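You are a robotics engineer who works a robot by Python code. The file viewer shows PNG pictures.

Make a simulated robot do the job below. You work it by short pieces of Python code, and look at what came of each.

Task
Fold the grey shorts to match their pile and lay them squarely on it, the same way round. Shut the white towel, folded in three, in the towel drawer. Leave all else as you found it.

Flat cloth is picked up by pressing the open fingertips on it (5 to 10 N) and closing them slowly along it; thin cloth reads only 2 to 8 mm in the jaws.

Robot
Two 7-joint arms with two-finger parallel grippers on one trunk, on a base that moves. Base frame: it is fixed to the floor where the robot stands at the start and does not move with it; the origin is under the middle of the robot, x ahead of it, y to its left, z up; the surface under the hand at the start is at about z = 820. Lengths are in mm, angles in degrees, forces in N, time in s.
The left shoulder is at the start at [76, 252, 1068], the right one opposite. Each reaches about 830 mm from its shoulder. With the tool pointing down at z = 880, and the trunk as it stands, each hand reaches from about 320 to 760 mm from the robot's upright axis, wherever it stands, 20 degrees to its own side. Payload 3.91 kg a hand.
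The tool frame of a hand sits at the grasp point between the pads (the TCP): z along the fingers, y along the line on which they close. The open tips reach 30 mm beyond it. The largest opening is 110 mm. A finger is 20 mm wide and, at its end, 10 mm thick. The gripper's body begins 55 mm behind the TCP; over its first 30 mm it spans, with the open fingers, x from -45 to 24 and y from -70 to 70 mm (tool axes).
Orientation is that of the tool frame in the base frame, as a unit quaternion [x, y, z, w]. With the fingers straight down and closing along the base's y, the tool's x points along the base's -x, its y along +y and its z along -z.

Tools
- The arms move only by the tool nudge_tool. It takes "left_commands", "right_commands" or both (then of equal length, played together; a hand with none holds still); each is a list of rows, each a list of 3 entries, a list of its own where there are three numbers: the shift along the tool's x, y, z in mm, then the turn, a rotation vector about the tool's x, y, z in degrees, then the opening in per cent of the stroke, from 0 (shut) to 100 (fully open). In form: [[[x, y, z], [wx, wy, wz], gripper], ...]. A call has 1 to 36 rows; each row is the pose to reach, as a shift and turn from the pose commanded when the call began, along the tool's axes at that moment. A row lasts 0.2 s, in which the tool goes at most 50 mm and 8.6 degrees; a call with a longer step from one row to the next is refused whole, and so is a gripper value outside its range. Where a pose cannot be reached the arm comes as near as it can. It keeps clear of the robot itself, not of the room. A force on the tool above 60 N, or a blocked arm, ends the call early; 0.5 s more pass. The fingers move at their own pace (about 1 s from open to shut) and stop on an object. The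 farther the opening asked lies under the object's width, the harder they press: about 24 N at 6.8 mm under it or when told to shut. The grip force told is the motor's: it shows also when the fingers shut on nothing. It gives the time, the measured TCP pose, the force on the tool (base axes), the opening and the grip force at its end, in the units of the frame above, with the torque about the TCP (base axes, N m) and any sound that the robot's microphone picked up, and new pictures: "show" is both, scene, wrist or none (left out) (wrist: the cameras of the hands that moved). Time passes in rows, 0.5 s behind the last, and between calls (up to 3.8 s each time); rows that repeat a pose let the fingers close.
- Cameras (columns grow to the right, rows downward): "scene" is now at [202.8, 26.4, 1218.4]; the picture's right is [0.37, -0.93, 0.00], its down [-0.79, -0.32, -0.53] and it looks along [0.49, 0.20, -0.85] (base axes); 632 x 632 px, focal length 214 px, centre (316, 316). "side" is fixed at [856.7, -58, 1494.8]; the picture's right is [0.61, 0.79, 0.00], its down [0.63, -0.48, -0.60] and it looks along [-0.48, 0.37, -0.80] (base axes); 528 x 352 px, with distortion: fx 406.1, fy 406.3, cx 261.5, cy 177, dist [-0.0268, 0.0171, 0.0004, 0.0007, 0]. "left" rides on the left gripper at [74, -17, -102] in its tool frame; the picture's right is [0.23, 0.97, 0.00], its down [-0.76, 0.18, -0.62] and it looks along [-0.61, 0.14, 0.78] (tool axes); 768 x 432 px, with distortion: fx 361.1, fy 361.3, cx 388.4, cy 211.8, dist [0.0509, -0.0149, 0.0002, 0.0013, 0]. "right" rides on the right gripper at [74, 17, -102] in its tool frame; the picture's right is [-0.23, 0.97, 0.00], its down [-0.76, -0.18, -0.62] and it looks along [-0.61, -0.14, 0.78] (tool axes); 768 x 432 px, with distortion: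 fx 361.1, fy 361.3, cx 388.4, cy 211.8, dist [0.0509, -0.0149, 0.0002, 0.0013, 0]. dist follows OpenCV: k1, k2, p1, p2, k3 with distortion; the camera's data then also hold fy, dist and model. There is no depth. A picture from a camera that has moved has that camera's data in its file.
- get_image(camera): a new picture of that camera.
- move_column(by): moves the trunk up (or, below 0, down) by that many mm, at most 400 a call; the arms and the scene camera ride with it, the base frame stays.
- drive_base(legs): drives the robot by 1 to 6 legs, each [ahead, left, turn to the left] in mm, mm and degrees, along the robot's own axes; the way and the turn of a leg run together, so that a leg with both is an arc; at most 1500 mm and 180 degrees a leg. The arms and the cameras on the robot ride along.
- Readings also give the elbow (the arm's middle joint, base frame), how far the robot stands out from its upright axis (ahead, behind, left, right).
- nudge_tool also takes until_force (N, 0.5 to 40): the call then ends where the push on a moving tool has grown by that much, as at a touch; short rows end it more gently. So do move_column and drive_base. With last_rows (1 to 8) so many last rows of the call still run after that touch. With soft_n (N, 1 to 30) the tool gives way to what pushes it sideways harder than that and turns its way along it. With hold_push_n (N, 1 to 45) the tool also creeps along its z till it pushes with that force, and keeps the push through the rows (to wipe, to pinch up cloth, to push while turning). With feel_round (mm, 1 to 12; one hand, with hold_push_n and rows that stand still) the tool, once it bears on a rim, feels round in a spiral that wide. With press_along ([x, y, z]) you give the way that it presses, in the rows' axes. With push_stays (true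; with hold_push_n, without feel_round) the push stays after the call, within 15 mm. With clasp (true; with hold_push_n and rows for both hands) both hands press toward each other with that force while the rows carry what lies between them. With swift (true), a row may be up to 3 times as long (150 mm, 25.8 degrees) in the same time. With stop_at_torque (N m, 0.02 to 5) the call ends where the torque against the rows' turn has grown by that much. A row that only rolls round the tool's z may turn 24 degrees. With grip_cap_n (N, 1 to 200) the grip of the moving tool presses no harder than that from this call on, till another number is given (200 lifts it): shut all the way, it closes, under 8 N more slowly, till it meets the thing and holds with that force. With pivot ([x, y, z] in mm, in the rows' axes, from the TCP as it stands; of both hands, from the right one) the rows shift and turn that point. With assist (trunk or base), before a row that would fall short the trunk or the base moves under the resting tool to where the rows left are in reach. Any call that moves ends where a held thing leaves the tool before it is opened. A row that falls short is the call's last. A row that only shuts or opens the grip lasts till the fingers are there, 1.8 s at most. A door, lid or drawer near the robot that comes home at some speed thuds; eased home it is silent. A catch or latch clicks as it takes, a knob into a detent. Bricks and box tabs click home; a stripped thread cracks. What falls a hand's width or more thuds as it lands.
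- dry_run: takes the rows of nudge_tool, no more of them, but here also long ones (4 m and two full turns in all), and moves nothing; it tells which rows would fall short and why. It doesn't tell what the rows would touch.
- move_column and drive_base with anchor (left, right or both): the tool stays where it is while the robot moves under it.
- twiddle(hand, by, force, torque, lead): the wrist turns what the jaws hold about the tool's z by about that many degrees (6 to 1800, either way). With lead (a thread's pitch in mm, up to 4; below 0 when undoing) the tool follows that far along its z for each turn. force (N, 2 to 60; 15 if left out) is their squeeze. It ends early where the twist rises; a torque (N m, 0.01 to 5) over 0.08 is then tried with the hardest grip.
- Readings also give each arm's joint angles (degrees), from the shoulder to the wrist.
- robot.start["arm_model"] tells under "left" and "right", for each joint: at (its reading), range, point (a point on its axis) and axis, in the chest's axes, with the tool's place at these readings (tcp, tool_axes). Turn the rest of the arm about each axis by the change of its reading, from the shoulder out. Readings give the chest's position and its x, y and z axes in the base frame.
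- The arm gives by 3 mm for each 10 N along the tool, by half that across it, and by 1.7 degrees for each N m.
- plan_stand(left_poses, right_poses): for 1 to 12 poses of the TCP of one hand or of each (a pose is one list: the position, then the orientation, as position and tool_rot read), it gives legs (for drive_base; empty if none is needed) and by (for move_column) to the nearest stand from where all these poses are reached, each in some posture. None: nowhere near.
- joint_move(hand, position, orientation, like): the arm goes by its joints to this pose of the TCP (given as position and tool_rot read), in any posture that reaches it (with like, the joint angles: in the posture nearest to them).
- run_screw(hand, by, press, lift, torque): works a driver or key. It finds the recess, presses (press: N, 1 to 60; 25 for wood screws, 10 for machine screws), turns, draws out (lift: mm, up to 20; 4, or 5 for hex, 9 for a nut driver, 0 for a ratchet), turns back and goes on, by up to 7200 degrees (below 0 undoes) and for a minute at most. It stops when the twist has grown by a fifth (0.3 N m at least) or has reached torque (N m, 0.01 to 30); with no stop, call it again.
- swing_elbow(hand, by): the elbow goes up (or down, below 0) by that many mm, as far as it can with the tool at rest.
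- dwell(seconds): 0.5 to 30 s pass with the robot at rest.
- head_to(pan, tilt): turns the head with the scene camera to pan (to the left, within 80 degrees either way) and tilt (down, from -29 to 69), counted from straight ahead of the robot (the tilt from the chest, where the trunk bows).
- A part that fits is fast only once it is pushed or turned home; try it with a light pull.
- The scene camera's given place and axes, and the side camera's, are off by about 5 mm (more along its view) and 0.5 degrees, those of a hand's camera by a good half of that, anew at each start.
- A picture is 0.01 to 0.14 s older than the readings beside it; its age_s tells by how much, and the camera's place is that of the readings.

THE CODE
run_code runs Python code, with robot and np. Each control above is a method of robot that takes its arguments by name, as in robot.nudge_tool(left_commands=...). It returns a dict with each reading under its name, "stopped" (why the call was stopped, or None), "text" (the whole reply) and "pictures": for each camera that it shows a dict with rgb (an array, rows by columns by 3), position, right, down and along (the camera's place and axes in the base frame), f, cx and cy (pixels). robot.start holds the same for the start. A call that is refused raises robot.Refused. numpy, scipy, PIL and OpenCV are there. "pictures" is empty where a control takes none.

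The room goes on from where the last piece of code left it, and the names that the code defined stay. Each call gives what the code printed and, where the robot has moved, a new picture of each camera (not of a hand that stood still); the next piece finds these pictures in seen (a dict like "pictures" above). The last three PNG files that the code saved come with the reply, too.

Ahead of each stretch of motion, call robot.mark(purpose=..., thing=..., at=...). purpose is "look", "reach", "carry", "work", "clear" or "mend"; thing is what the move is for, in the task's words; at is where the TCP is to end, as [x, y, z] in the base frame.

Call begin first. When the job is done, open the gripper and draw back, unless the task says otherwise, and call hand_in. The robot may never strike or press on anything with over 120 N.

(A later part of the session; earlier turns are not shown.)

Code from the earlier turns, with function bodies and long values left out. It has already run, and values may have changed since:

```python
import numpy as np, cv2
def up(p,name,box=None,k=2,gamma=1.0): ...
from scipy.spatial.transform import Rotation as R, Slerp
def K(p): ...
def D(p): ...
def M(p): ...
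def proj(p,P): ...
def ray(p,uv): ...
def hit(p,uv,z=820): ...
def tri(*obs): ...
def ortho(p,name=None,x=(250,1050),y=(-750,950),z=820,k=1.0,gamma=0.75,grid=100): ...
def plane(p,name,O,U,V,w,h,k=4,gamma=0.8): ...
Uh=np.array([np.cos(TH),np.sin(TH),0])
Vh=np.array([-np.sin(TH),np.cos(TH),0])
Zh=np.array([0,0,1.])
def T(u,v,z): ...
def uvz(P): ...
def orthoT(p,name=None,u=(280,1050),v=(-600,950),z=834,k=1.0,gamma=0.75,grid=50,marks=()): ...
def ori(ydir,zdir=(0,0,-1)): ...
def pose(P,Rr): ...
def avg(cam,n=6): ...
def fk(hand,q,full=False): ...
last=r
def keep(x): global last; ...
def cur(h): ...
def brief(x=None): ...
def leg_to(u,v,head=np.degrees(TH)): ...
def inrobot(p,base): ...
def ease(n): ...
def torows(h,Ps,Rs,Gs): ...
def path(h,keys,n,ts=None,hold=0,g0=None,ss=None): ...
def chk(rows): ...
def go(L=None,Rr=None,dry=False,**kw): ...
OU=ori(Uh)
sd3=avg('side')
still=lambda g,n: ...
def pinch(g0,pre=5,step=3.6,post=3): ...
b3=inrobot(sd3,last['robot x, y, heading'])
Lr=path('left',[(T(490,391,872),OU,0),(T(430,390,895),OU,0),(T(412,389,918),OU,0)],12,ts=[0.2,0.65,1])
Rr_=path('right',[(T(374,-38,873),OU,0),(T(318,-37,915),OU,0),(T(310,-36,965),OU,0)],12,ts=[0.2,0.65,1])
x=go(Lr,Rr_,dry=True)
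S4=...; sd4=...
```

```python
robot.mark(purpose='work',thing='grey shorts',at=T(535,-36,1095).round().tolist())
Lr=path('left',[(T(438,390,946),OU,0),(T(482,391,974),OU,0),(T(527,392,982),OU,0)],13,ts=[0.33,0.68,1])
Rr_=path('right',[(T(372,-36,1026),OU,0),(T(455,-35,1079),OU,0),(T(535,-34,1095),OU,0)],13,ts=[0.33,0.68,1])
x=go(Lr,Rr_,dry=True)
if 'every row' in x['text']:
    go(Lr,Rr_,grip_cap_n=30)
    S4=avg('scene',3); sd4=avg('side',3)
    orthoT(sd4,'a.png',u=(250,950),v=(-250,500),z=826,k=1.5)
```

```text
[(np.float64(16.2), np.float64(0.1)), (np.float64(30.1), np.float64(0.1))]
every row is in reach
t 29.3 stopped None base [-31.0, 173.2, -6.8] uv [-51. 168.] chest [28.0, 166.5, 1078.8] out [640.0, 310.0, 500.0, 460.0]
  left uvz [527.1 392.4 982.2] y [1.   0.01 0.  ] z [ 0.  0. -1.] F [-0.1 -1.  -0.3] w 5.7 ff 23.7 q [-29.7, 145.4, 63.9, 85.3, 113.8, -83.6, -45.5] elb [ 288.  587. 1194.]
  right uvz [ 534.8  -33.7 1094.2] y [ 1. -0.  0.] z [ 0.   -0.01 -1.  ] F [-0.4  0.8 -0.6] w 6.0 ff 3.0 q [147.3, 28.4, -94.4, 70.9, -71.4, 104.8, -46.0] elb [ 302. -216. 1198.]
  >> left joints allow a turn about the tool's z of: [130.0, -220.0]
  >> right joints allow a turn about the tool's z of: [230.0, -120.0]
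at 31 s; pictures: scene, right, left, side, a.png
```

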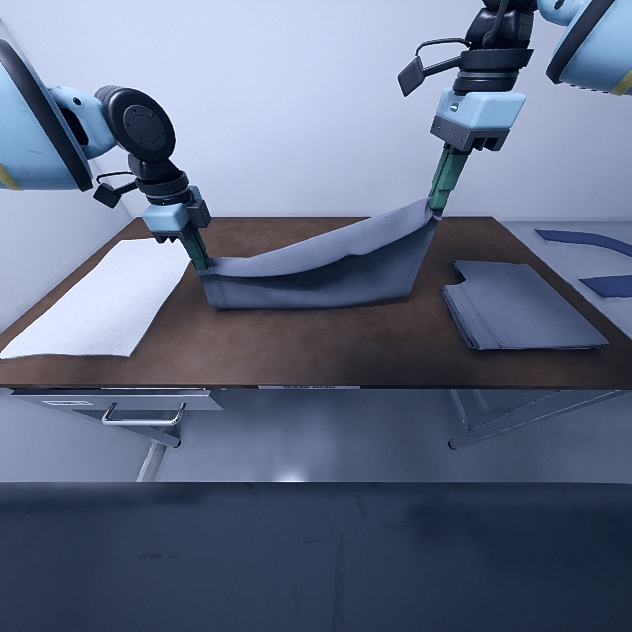

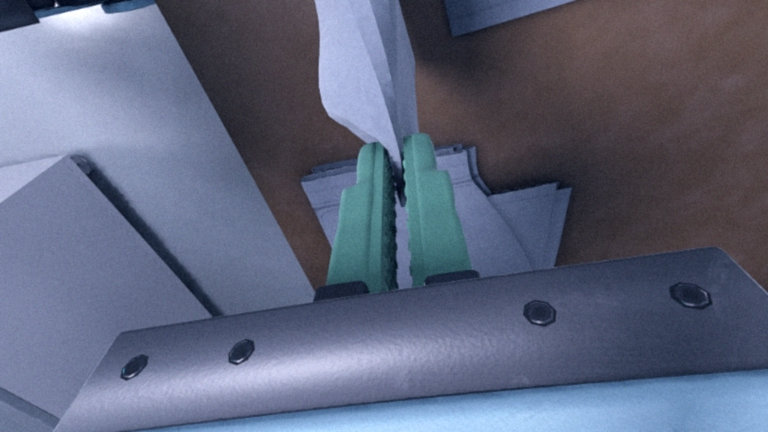

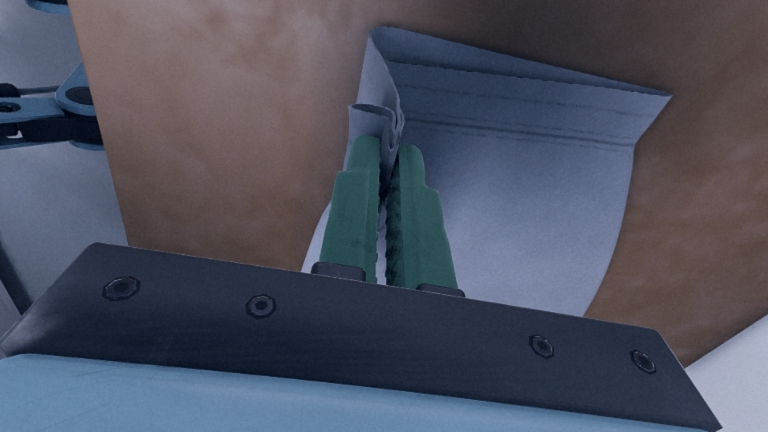

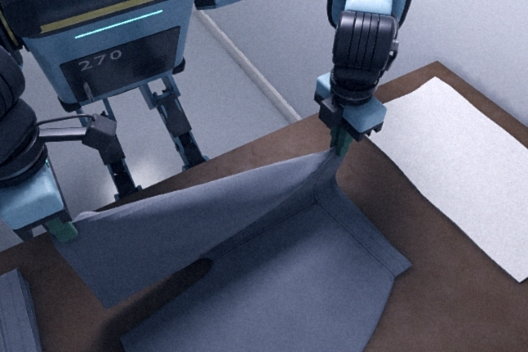

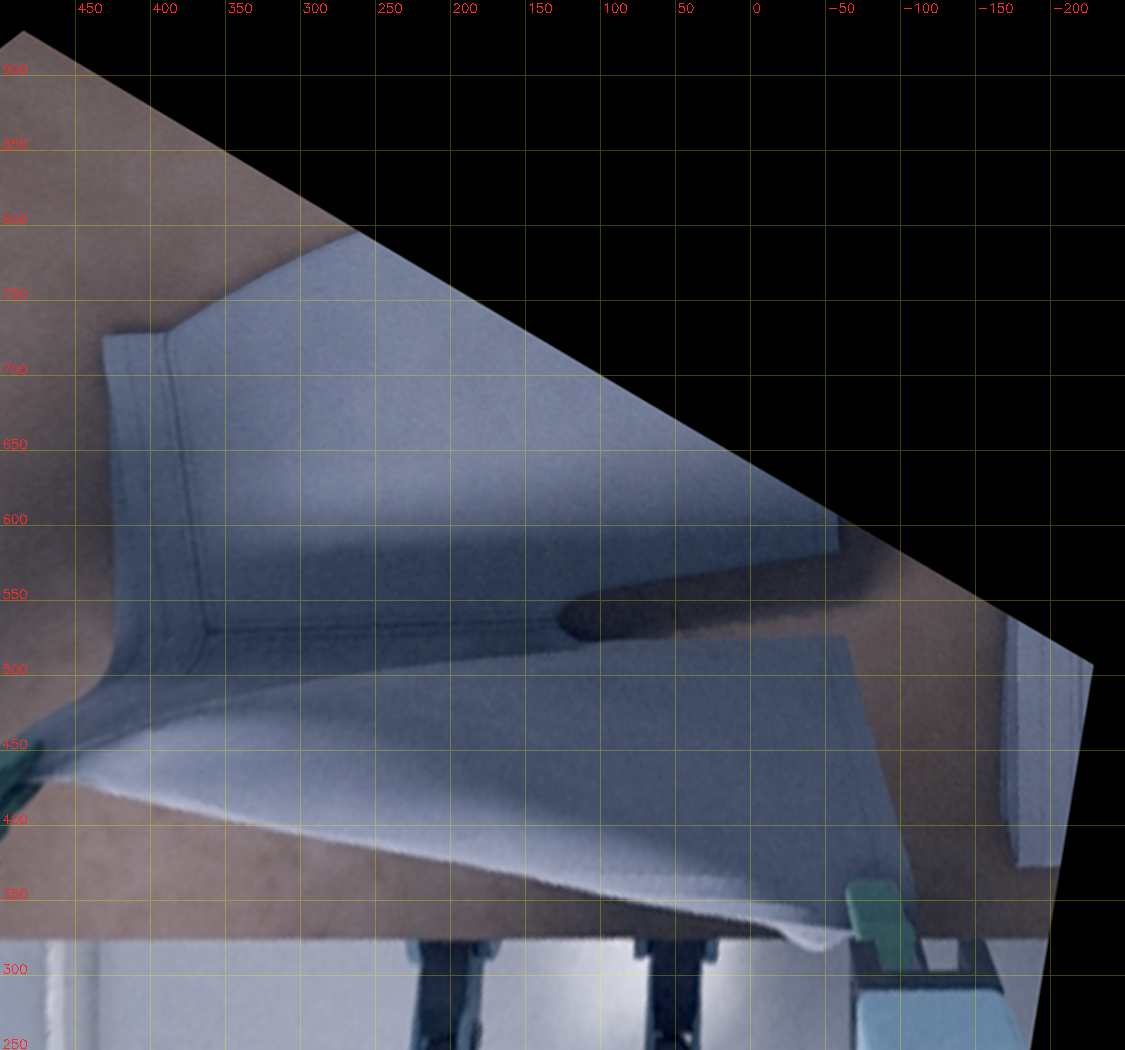

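```python
Rpile=avg('right',5)
leg=leg_to(150,168); print(leg)
robot.mark(purpose='work',thing='grey shorts',at=T(535,-34,1095).round().tolist())
keep(robot.drive_base(legs=[leg],anchor='both')); brief()
```

```text
[201.0, -0.2, 0.1]
t 35.3 stopped None base [165.8, 148.9, -6.9] uv [147. 167.] chest [226.5, 142.6, 1077.9] out [440.0, 310.0, 580.0, 540.0]
  left uvz [526.6 392.6 982.3] y [ 1.  0. -0.] z [-0.  0. -1.] F [-0.2 -0.8 -0.2] w 5.7 ff 23.9 q [-16.2, 126.6, 64.0, 131.2, 114.0, -82.0, -19.5] elb [ 400.  671. 1204.]
  right uvz [ 533.9  -34.  1095.4] y [ 1. -0.  0.] z [ 0. -0. -1.] F [-0.1  0.5 -0.7] w 6.0 ff 3.0 q [156.3, 48.1, -89.0, 118.1, -56.8, 101.9, -16.2] elb [ 426. -312. 1206.]
at 36 s; pictures: scene, side
```

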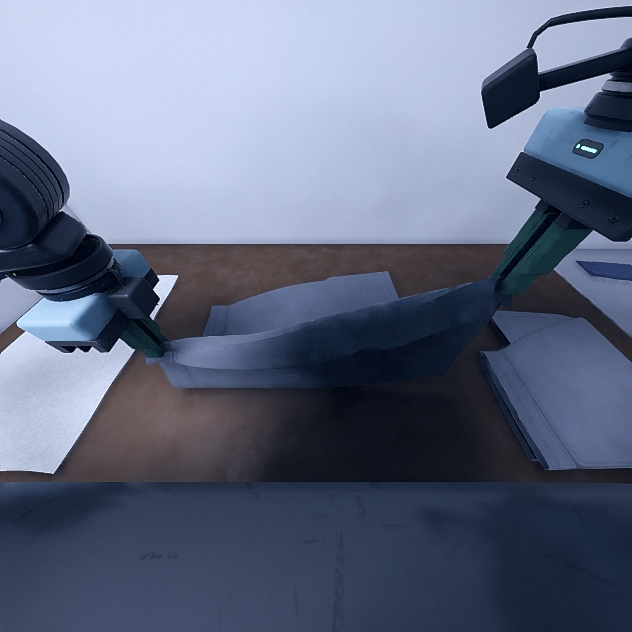

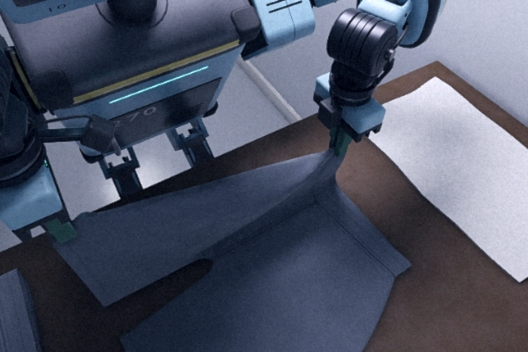

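```python
def tiltU(a,y=Uh):  # a>0: tips point toward -u
    a=np.radians(a); return ori(y,-np.sin(a)*Uh-np.cos(a)*Zh)
def tip(P,O): return (np.asarray(P)-30*O.apply([0,0,1.]),O)
def kt(u,v,z,O,g): return (*tip(T(u,v,z),O),g)
Lr=path('left',[kt(591,396,933,tiltU(6),0),kt(638,399,888,tiltU(14),0),kt(657,401,853,tiltU(19),0),kt(661,401,843,tiltU(20),0)],16,ts=[0.33,0.68,0.92,1])
Rr_=path('right',[kt(657,-30,1030,tiltU(3),0),kt(746,-27,942,tiltU(7),0),kt(781,-25,867,tiltU(10),0),kt(789,-25,842,tiltU(10),0)],16,ts=[0.33,0.68,0.92,1])
x=go(Lr,Rr_,dry=True)
if 'every row' in x['text']:
    robot.mark(purpose='work',thing='grey shorts',at=T(794,-25,872).round().tolist())
    go(Lr,Rr_)
    S4=avg('scene',3); sd4=avg('side',3)
    orthoT(sd4,'a.png',u=(450,950),v=(-150,500),z=828,k=2)
    orthoT(S4,'b.png',u=(450,950),v=(-150,500),z=840,k=2)
```

```text
[(np.float64(17.5), np.float64(1.9)), (np.float64(32.1), np.float64(1.0))]
every row is in reach
t 40.0 stopped None base [165.9, 148.8, -6.9] uv [147. 167.] chest [226.8, 142.7, 1078.8] out [730.0, 310.0, 500.0, 400.0]
  left uvz [671.1 400.7 871. ] y [ 0.94 -0.   -0.34] z [-0.34 -0.   -0.94] F [ 0.7 -0.6  0.4] w 5.6 ff 24.4 q [-41.0, 145.4, 59.7, 85.5, 120.5, -86.2, -48.4] elb [ 507.  587. 1139.]
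  right uvz [794.3 -25.  871.5] y [ 0.99  0.   -0.17] z [-0.17 -0.   -0.99] F [-0.7  0.6 -0.2] w 6.0 ff 3.0 q [125.4, 18.0, -100.8, 50.4, -76.1, 93.1, -58.7] elb [ 550. -160. 1082.]
  >> left joints allow a turn about the tool's z of: [130.0, -220.0]
  >> right joints allow a turn about the tool's z of: [230.0, -110.0]
at 40 s; pictures: scene, right, left, side, a.png, b.png
```

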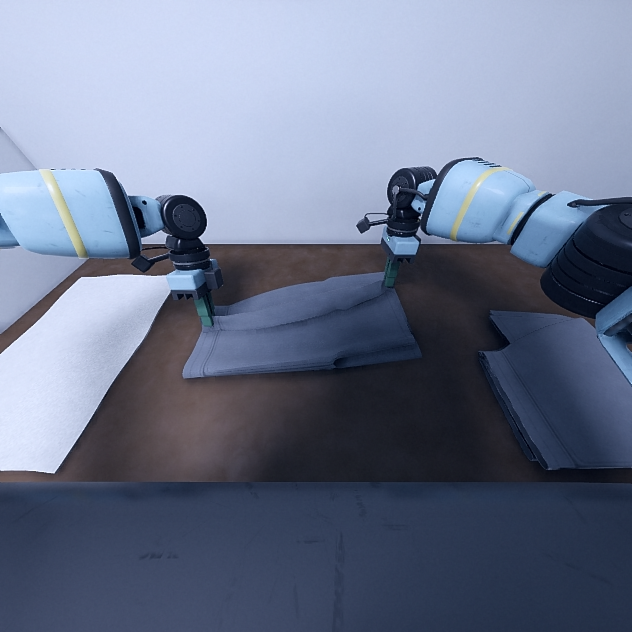

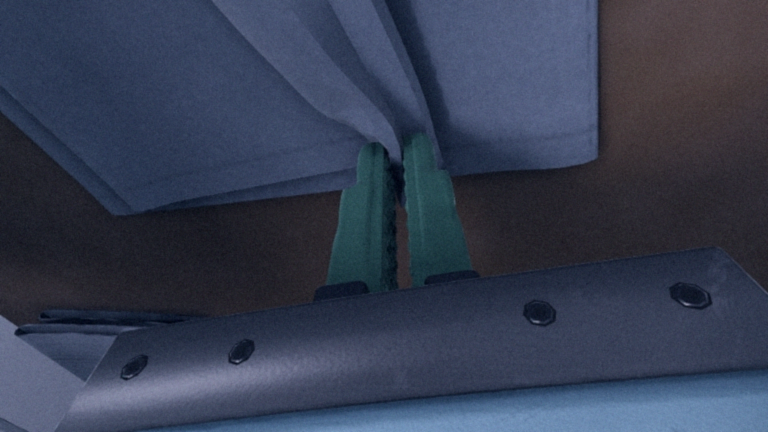

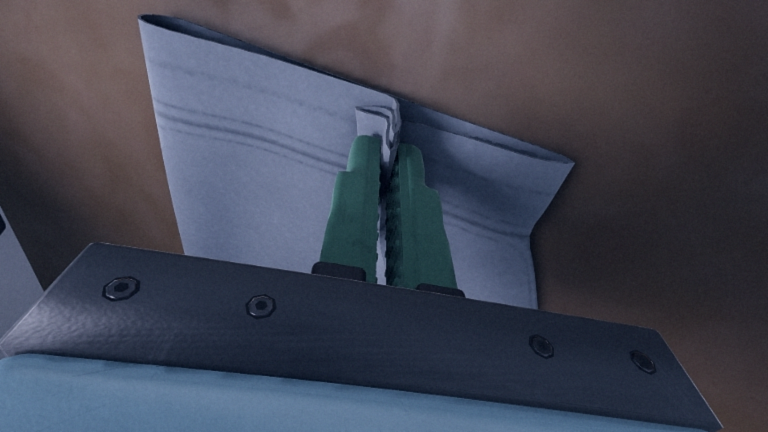

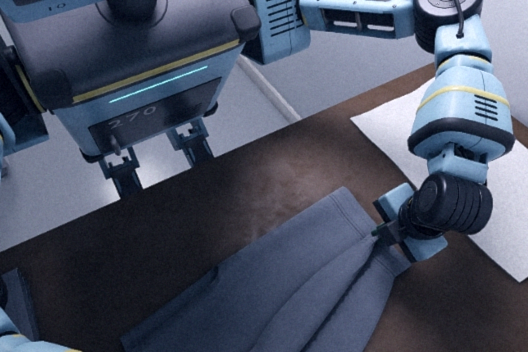

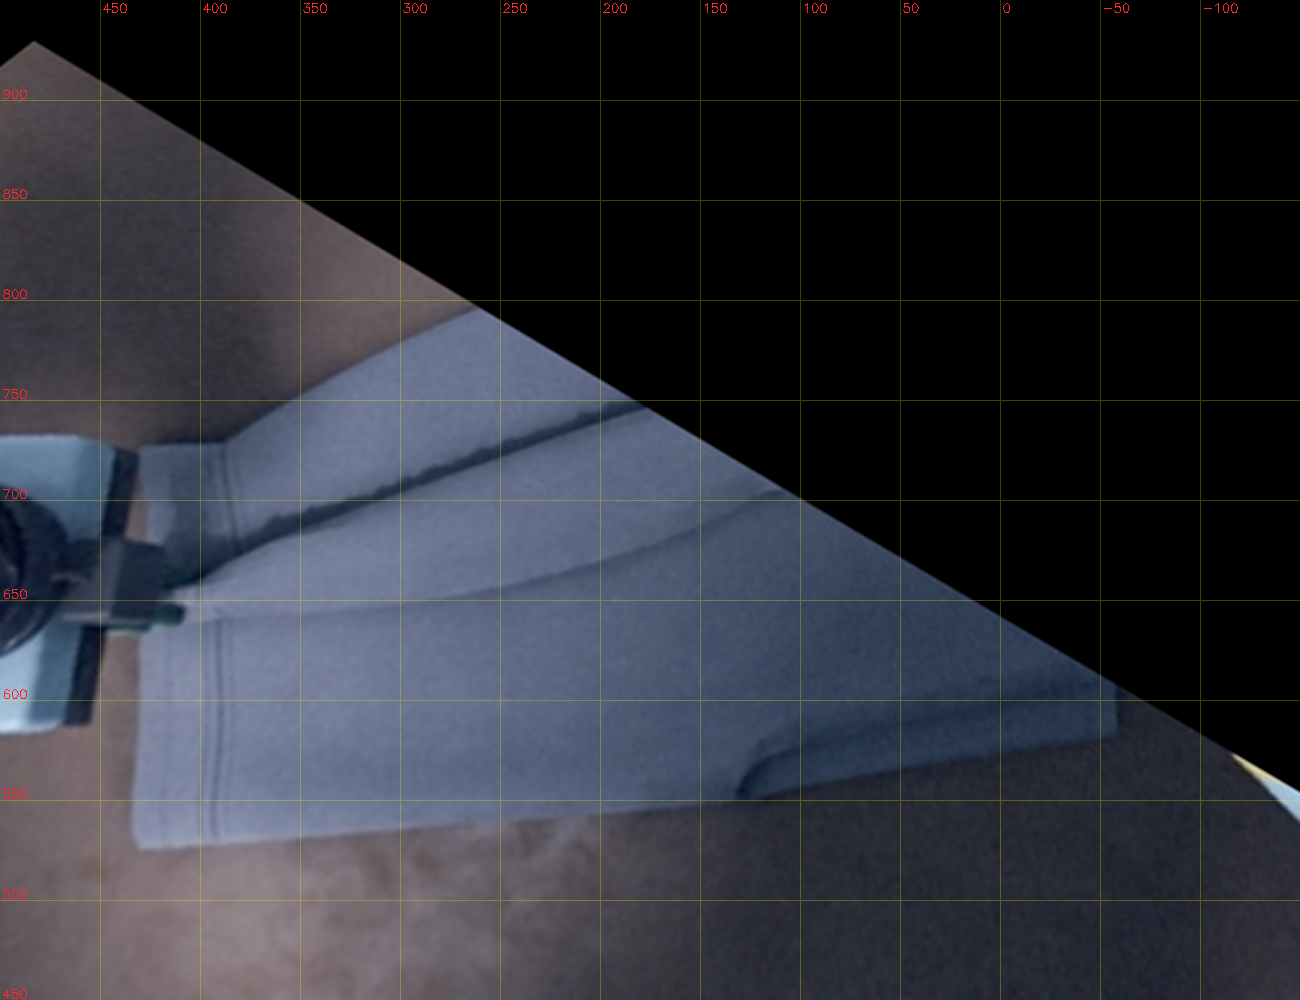

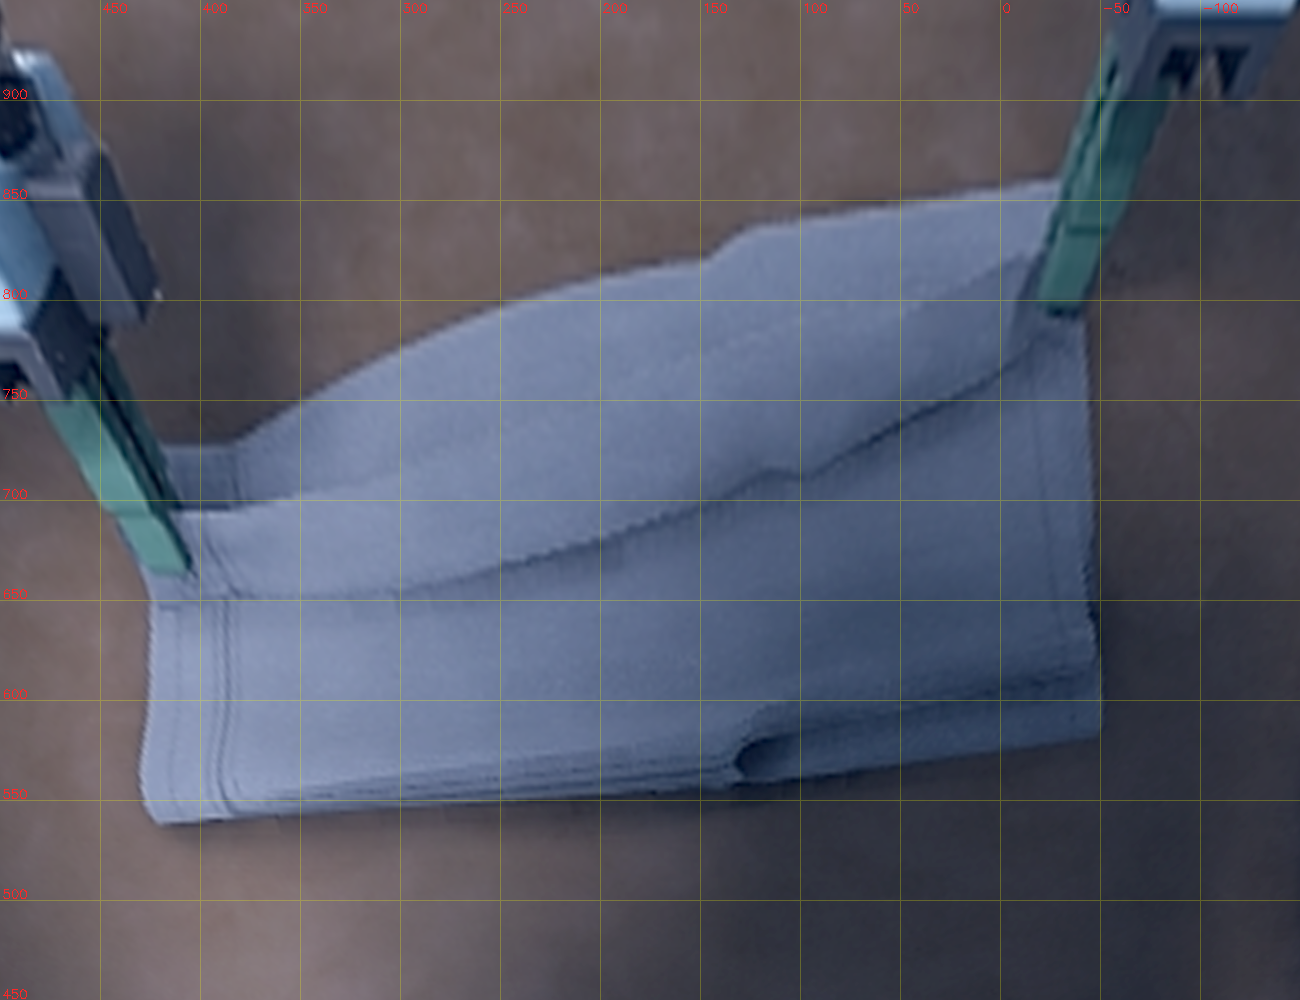

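```python
R5=avg('right',6);S5=avg('scene',6);L5=avg('left',4);sd5=avg('side',6)
up(R5,'a.png',(0,0,640,260),2.4,0.6)
up(S5,'b.png',(170,260,440,390),5.5,0.6)
orthoT(R5,'c.png',u=(520,900),v=(-100,150),z=826,k=3,grid=25,gamma=0.6)
```

```text
at 40 s; pictures: a.png, b.png, c.png
```

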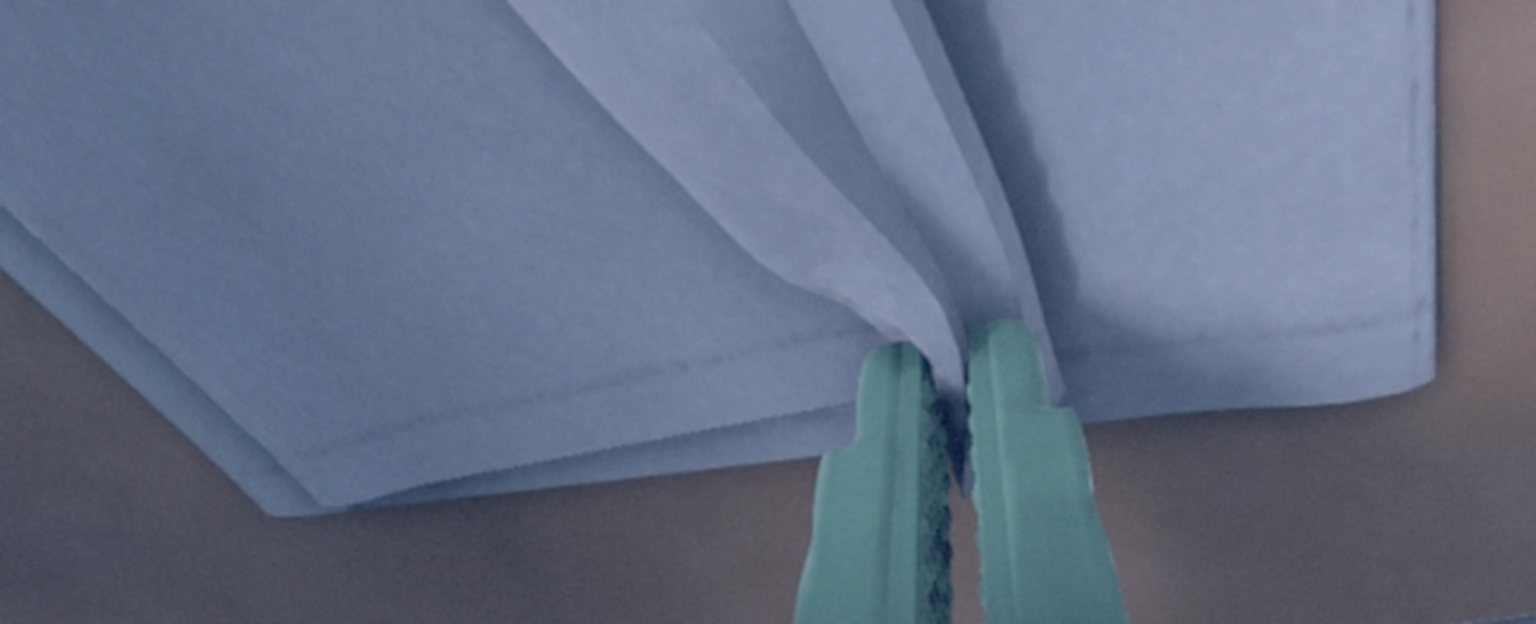

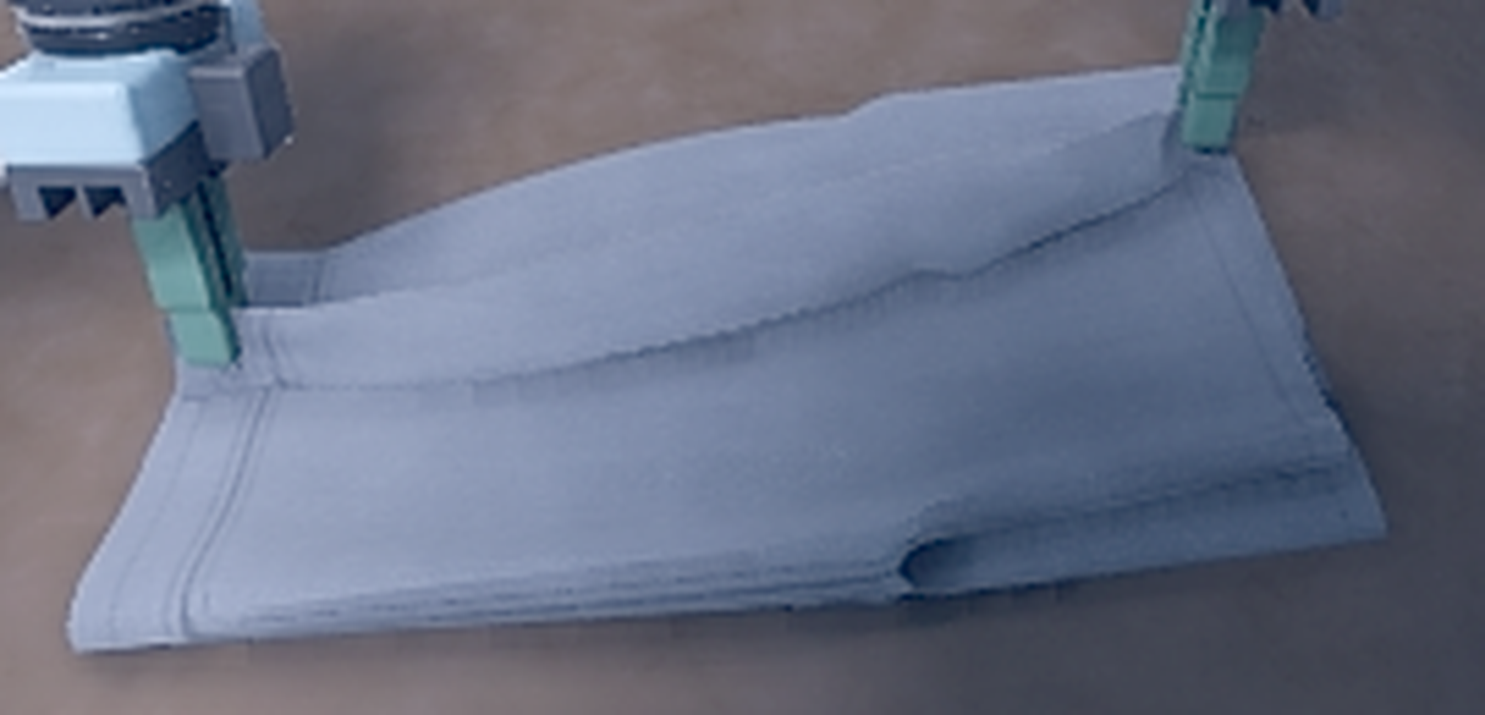

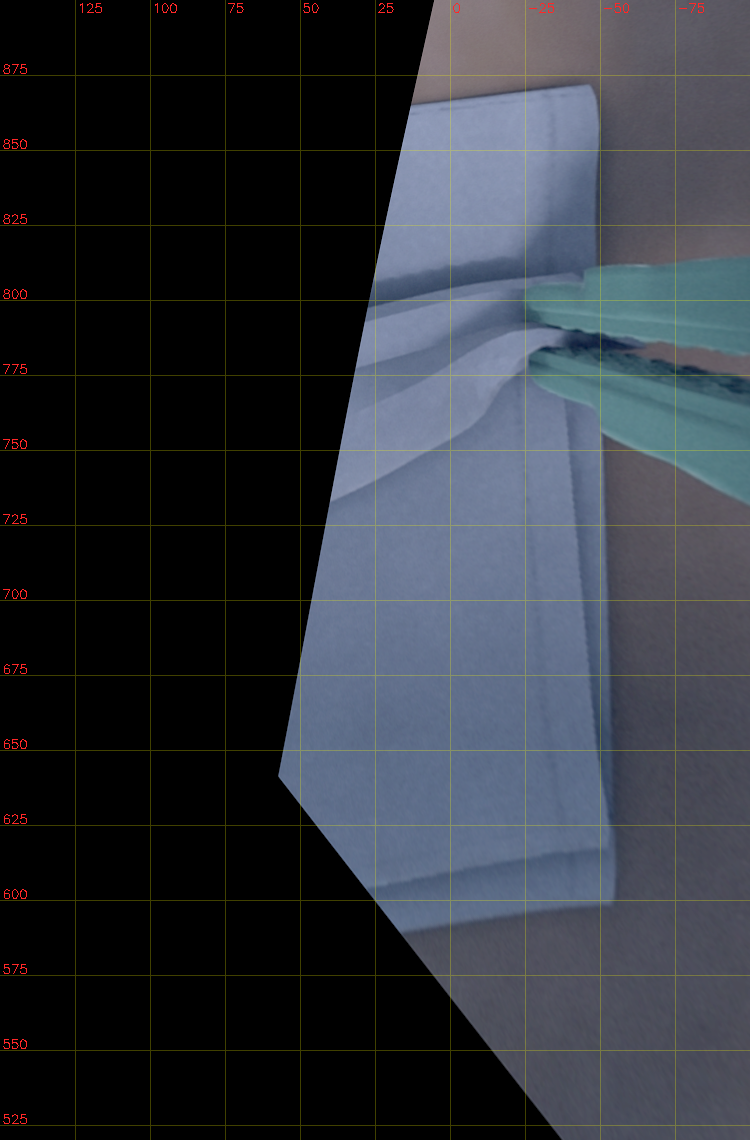

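```python
robot.mark(purpose='mend',thing='grey shorts',at=T(773,-32,872).round().tolist())
ss=np.r_[ease(10)*0.5,0.5+ease(12)*0.5]
Lr=path('left',[kt(636,399,886,tiltU(17),0),kt(590,396,930,tiltU(12),0),kt(626,399,888,tiltU(16),0),kt(658,401,843,tiltU(20),0)],22,ts=[0.24,0.5,0.75,1],ss=ss)
Rr_=path('right',[kt(738,-27,935,tiltU(8),0),kt(632,-31,1025,tiltU(5),0),kt(704,-32,940,tiltU(9),0),kt(768,-32,842,tiltU(13),0)],22,ts=[0.24,0.5,0.75,1],ss=ss)
x=go(Lr,Rr_,dry=True)
if 'every row' in x['text']:
    go(Lr,Rr_)
    R5=avg('right',4);S5=avg('scene',4)
    orthoT(S5,'b.png',u=(450,950),v=(-150,500),z=840,k=2)
    orthoT(R5,'c.png',u=(520,900),v=(-100,150),z=826,k=3,grid=25,gamma=0.6)
```

```text
[(np.float64(22.2), np.float64(1.3)), (np.float64(47.4), np.float64(0.9))]
every row is in reach
t 45.0 stopped None base [165.9, 148.8, -6.9] uv [147. 167.] chest [226.8, 142.7, 1077.9] out [730.0, 310.0, 500.0, 420.0]
  left uvz [668.7 400.8 871.2] y [ 0.94  0.01 -0.34] z [-0.34  0.   -0.94] F [-0.  -0.6  0.4] w 5.6 ff 24.0 q [-40.6, 145.1, 59.6, 86.4, 120.3, -86.0, -47.3] elb [ 506.  588. 1139.]
  right uvz [774.7 -32.  871.2] y [ 0.97 -0.   -0.23] z [-0.23  0.   -0.97] F [-0.5  1.2 -0.1] w 6.0 ff 2.9 q [125.3, 21.1, -99.9, 55.4, -75.1, 95.4, -56.3] elb [ 547. -178. 1081.]
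  >> left joints allow a turn about the tool's z of: [130.0, -220.0]
  >> right joints allow a turn about the tool's z of: [230.0, -110.0]
at 45 s; pictures: scene, right, side, b.png, c.png
```

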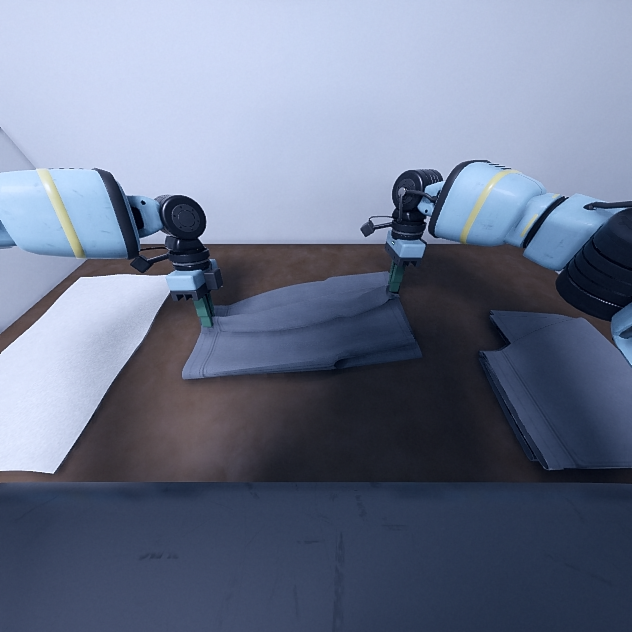

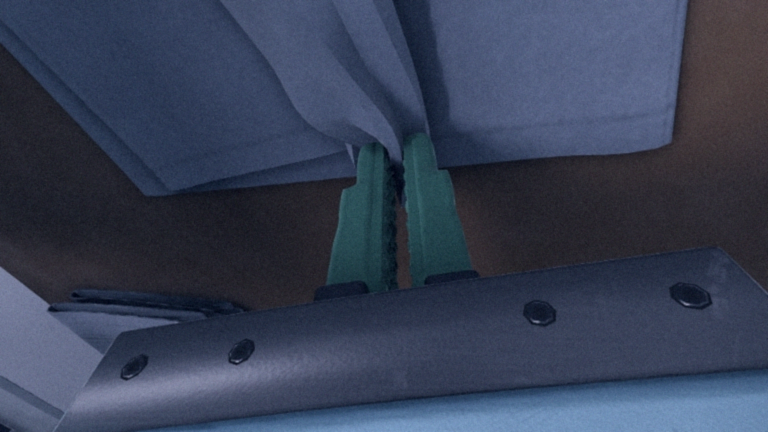

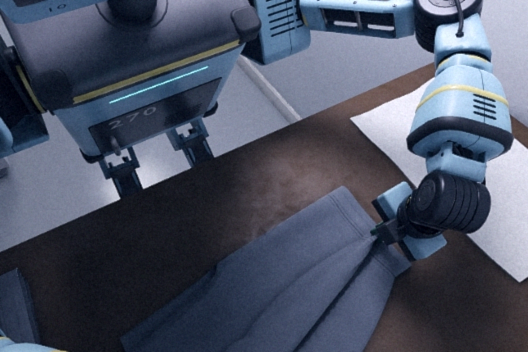

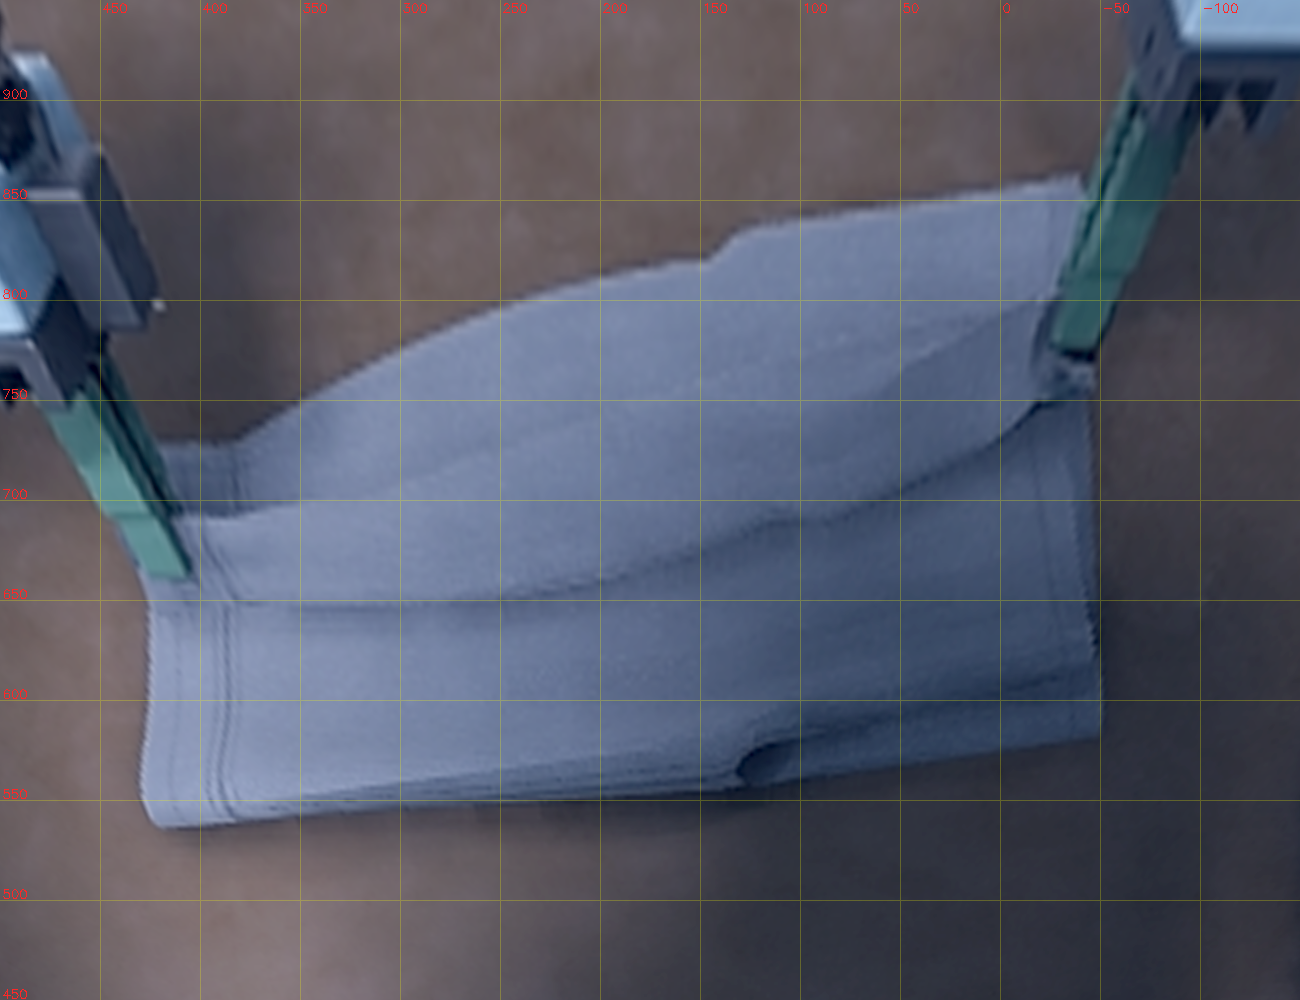

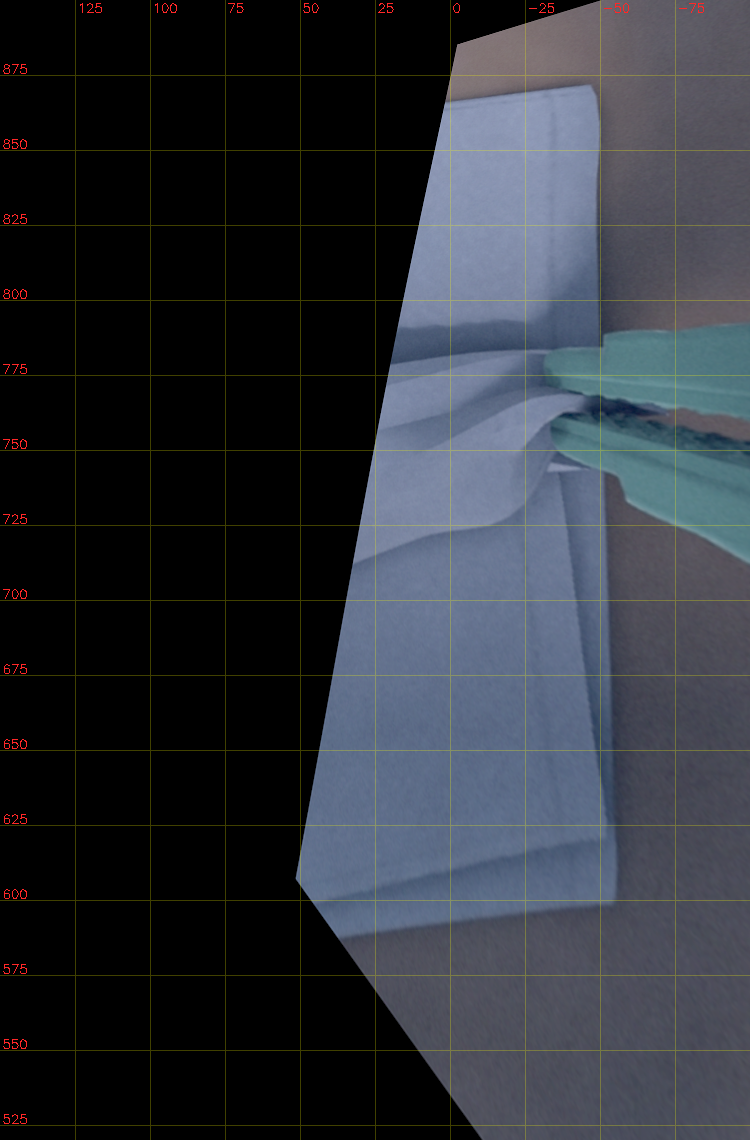

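```python
robot.mark(purpose='clear',thing='grey shorts',at=T(840,-25,965).round().tolist())
ts=[0.22,0.42,0.68,1]
Lr=path('left',[kt(678,401,847,tiltU(10),42),kt(703,401,848,tiltU(1),70),kt(745,401,852,tiltU(-6),70),kt(745,398,935,tiltU(-4),70)],16,ts=ts)
Rr_=path('right',[kt(788,-32,846,tiltU(6),42),kt(813,-32,848,tiltU(0),70),kt(860,-31,853,tiltU(-10),70),kt(850,-22,935,tiltU(-10),70)],16,ts=ts)
x=go(Lr,Rr_,dry=True)
if 'every row' in x['text']:
    go(Lr,Rr_)
    R5=avg('right',4);S5=avg('scene',4);sd5=avg('side',4)
    orthoT(S5,'b.png',u=(450,950),v=(-150,500),z=840,k=2)
    orthoT(sd5,'c.png',u=(450,950),v=(-150,500),z=828,k=2)
```

```text
[(np.float64(22.9), np.float64(3.8)), (np.float64(22.8), np.float64(3.2))]
every row is in reach
t 48.5 stopped None base [165.9, 148.8, -6.9] uv [147. 167.] chest [227.1, 142.8, 1078.7] out [750.0, 310.0, 500.0, 410.0]
  left uvz [742.1 398.2 965.1] y [ 1.   -0.    0.07] z [ 0.07 -0.   -1.  ] F [-0.2 -0.3  0.1] w 76.6 ff 0.0 q [-30.2, 145.2, 61.5, 85.7, 110.9, -78.1, -46.4] elb [ 488.  588. 1191.]
  right uvz [845.5 -21.4 964. ] y [ 0.99 -0.    0.17] z [ 0.17 -0.   -0.99] F [0.5 0.1 0.4] w 76.6 ff 0.1 q [134.0, 19.5, -99.3, 54.4, -83.4, 84.4, -55.6] elb [ 542. -168. 1131.]
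  >> left joints allow a turn about the tool's z of: [120.0, -220.0]
  >> right joints allow a turn about the tool's z of: [230.0, -110.0]
at 49 s; pictures: scene, right, left, side, b.png, c.png
```

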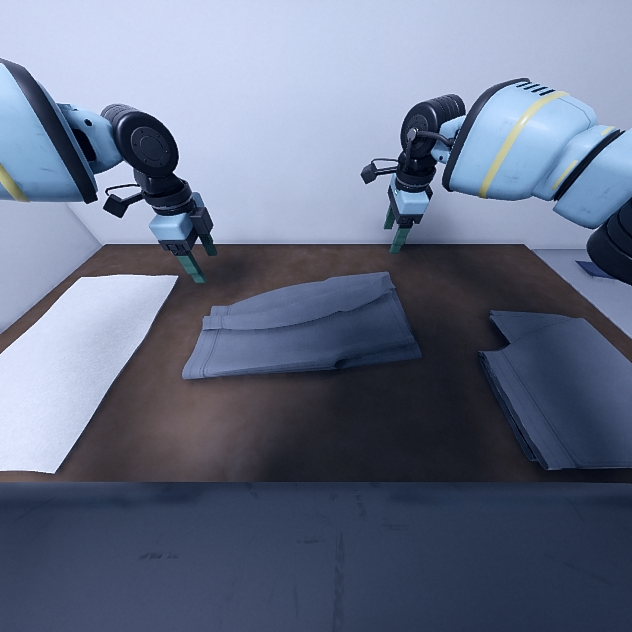

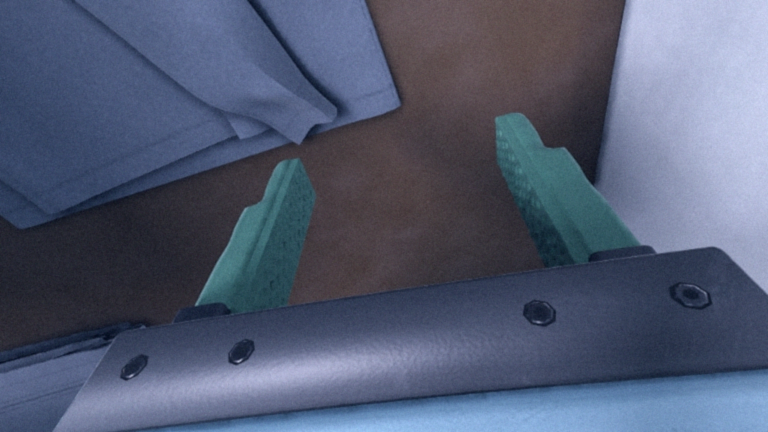

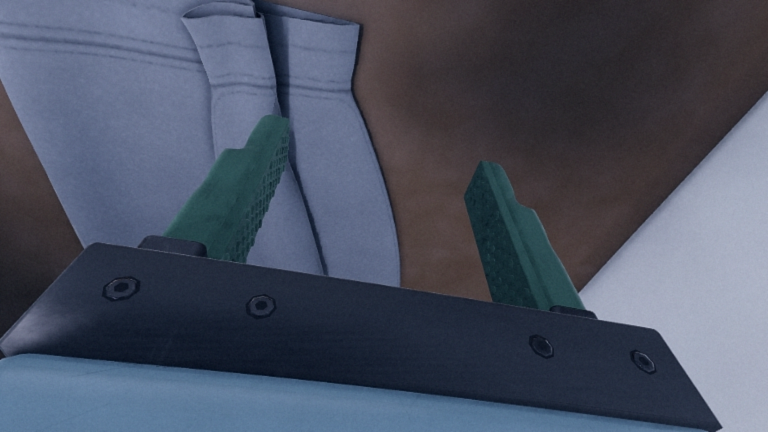

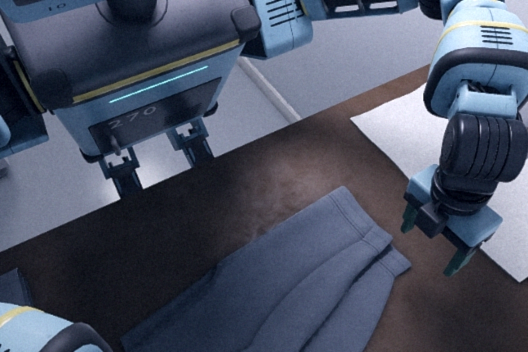

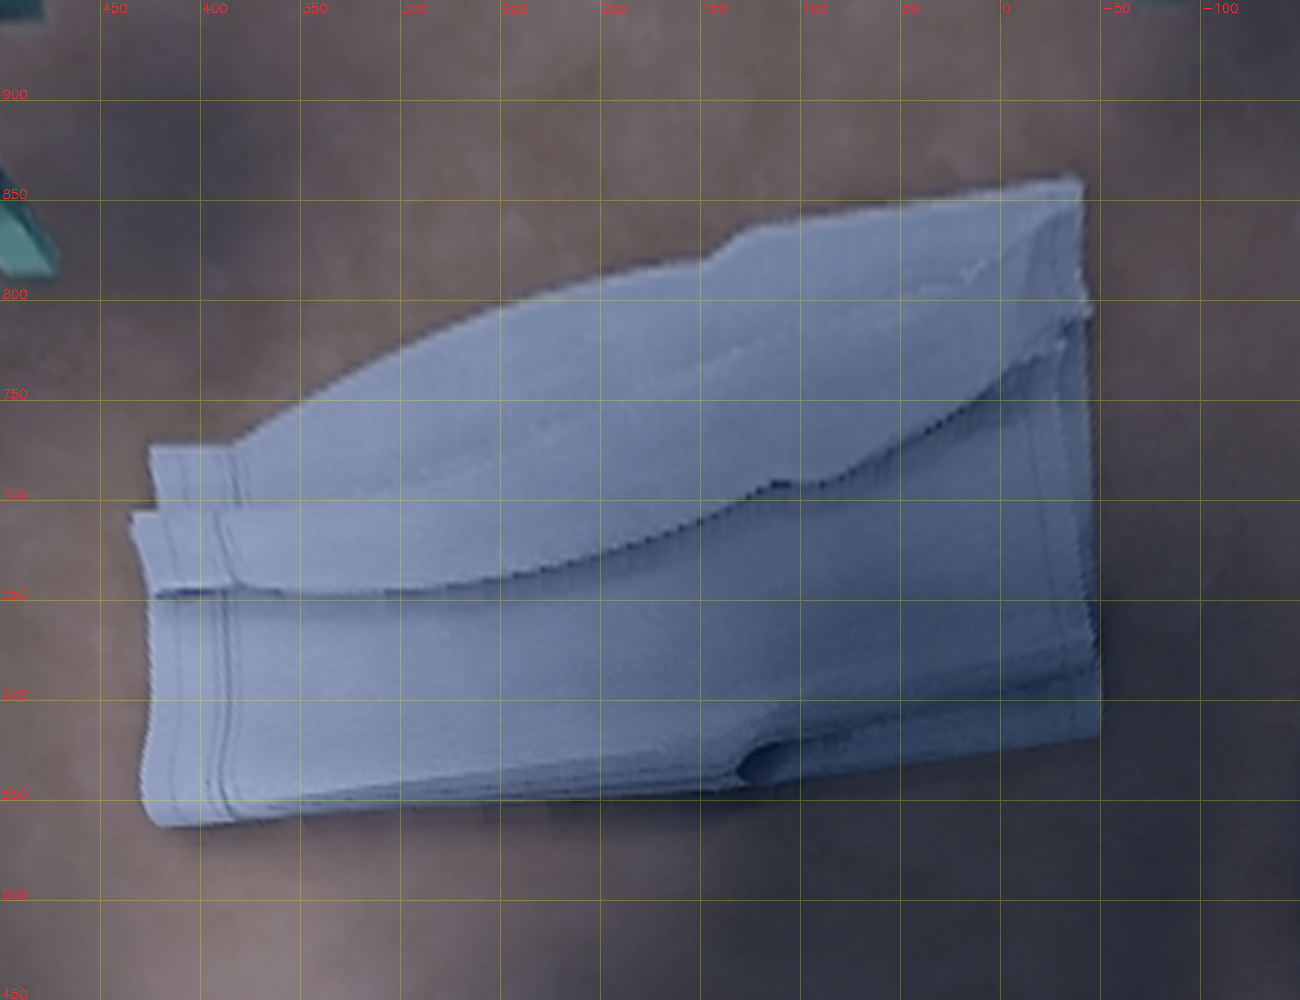

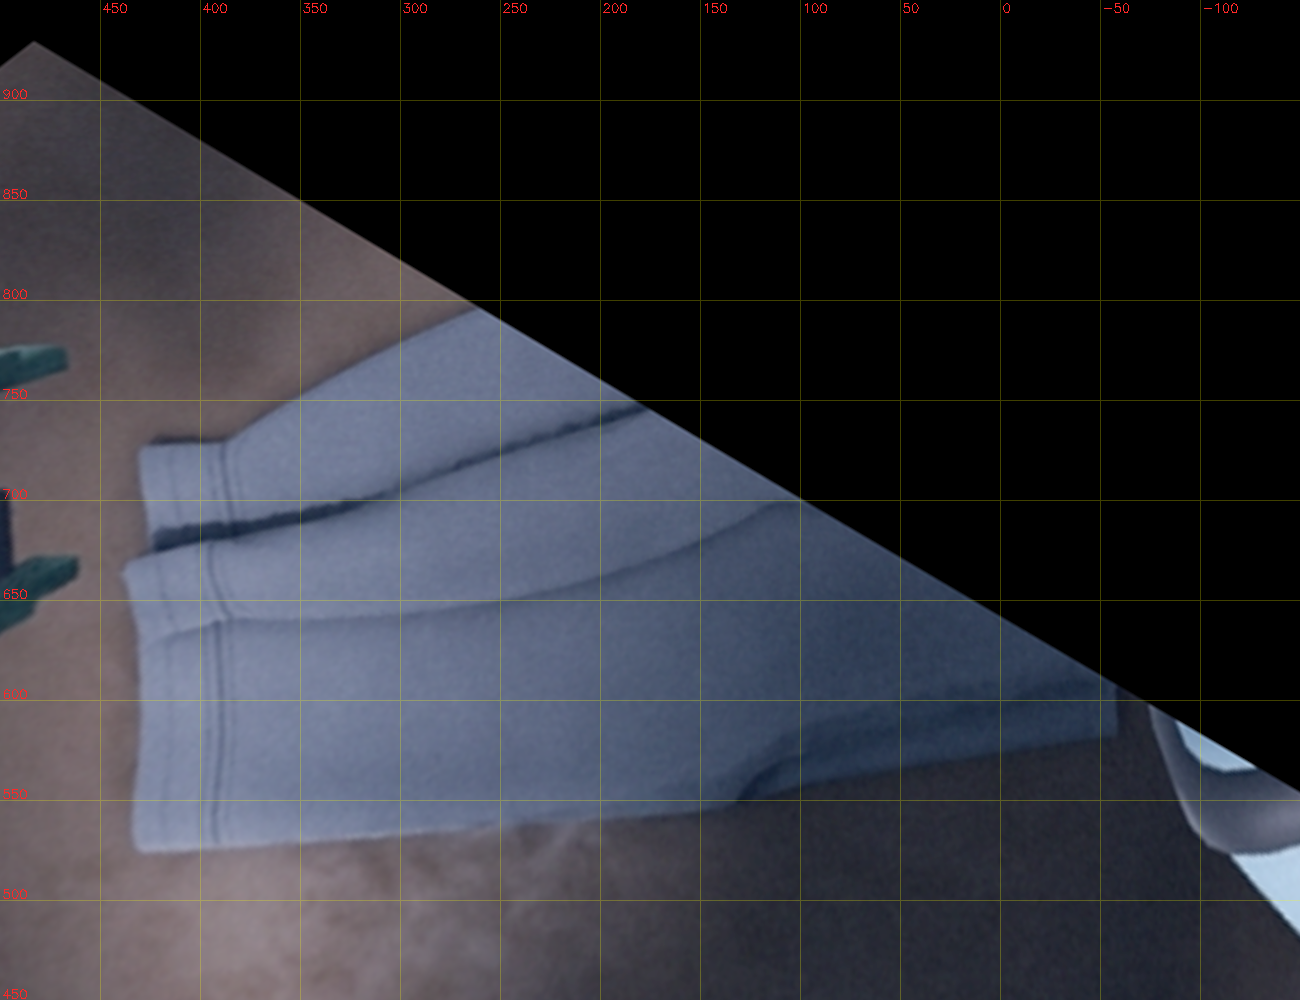

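```python
def OV(yaw=0,tilt=0,roll=0):
    """closing along v (turned by yaw, ccw), camera toward robot; tilt>0: tips point away from robot; roll>0: tips toward +v"""
    a=np.radians(yaw); f=np.cos(a)*Uh+np.sin(a)*Vh; l=-np.sin(a)*Uh+np.cos(a)*Vh
    O=ori(l)
    O=R.from_rotvec(-l*np.radians(tilt))*O
    O=R.from_rotvec(f*np.radians(roll))*O
    return O
print(uvz(OV(0,10,0).apply([0,0,1])),uvz(OV(0,0,10).apply([0,0,1])))
Lr=path('left',[(T(650,330,930),OV(-12),100),(T(621,312,868),OV(5),100)],17,ts=[0.75,1])
Rr_=path('right',[(T(715,60,930),OV(2),100),(T(685,77,868),OV(22),100)],18,ts=[0.8,1])
Lr=Lr+[Lr[-1]]
x=go(Lr,Rr_,dry=True)
```

```text
[ 1.73648178e-01 -2.13865588e-19 -9.84807753e-01] [ 8.77102848e-19  1.73648178e-01 -9.84807753e-01]
[(np.float64(20.2), np.float64(8.2)), (np.float64(22.2), np.float64(8.6))]
every row is in reach
at 49 s; pictures: scene, side
```

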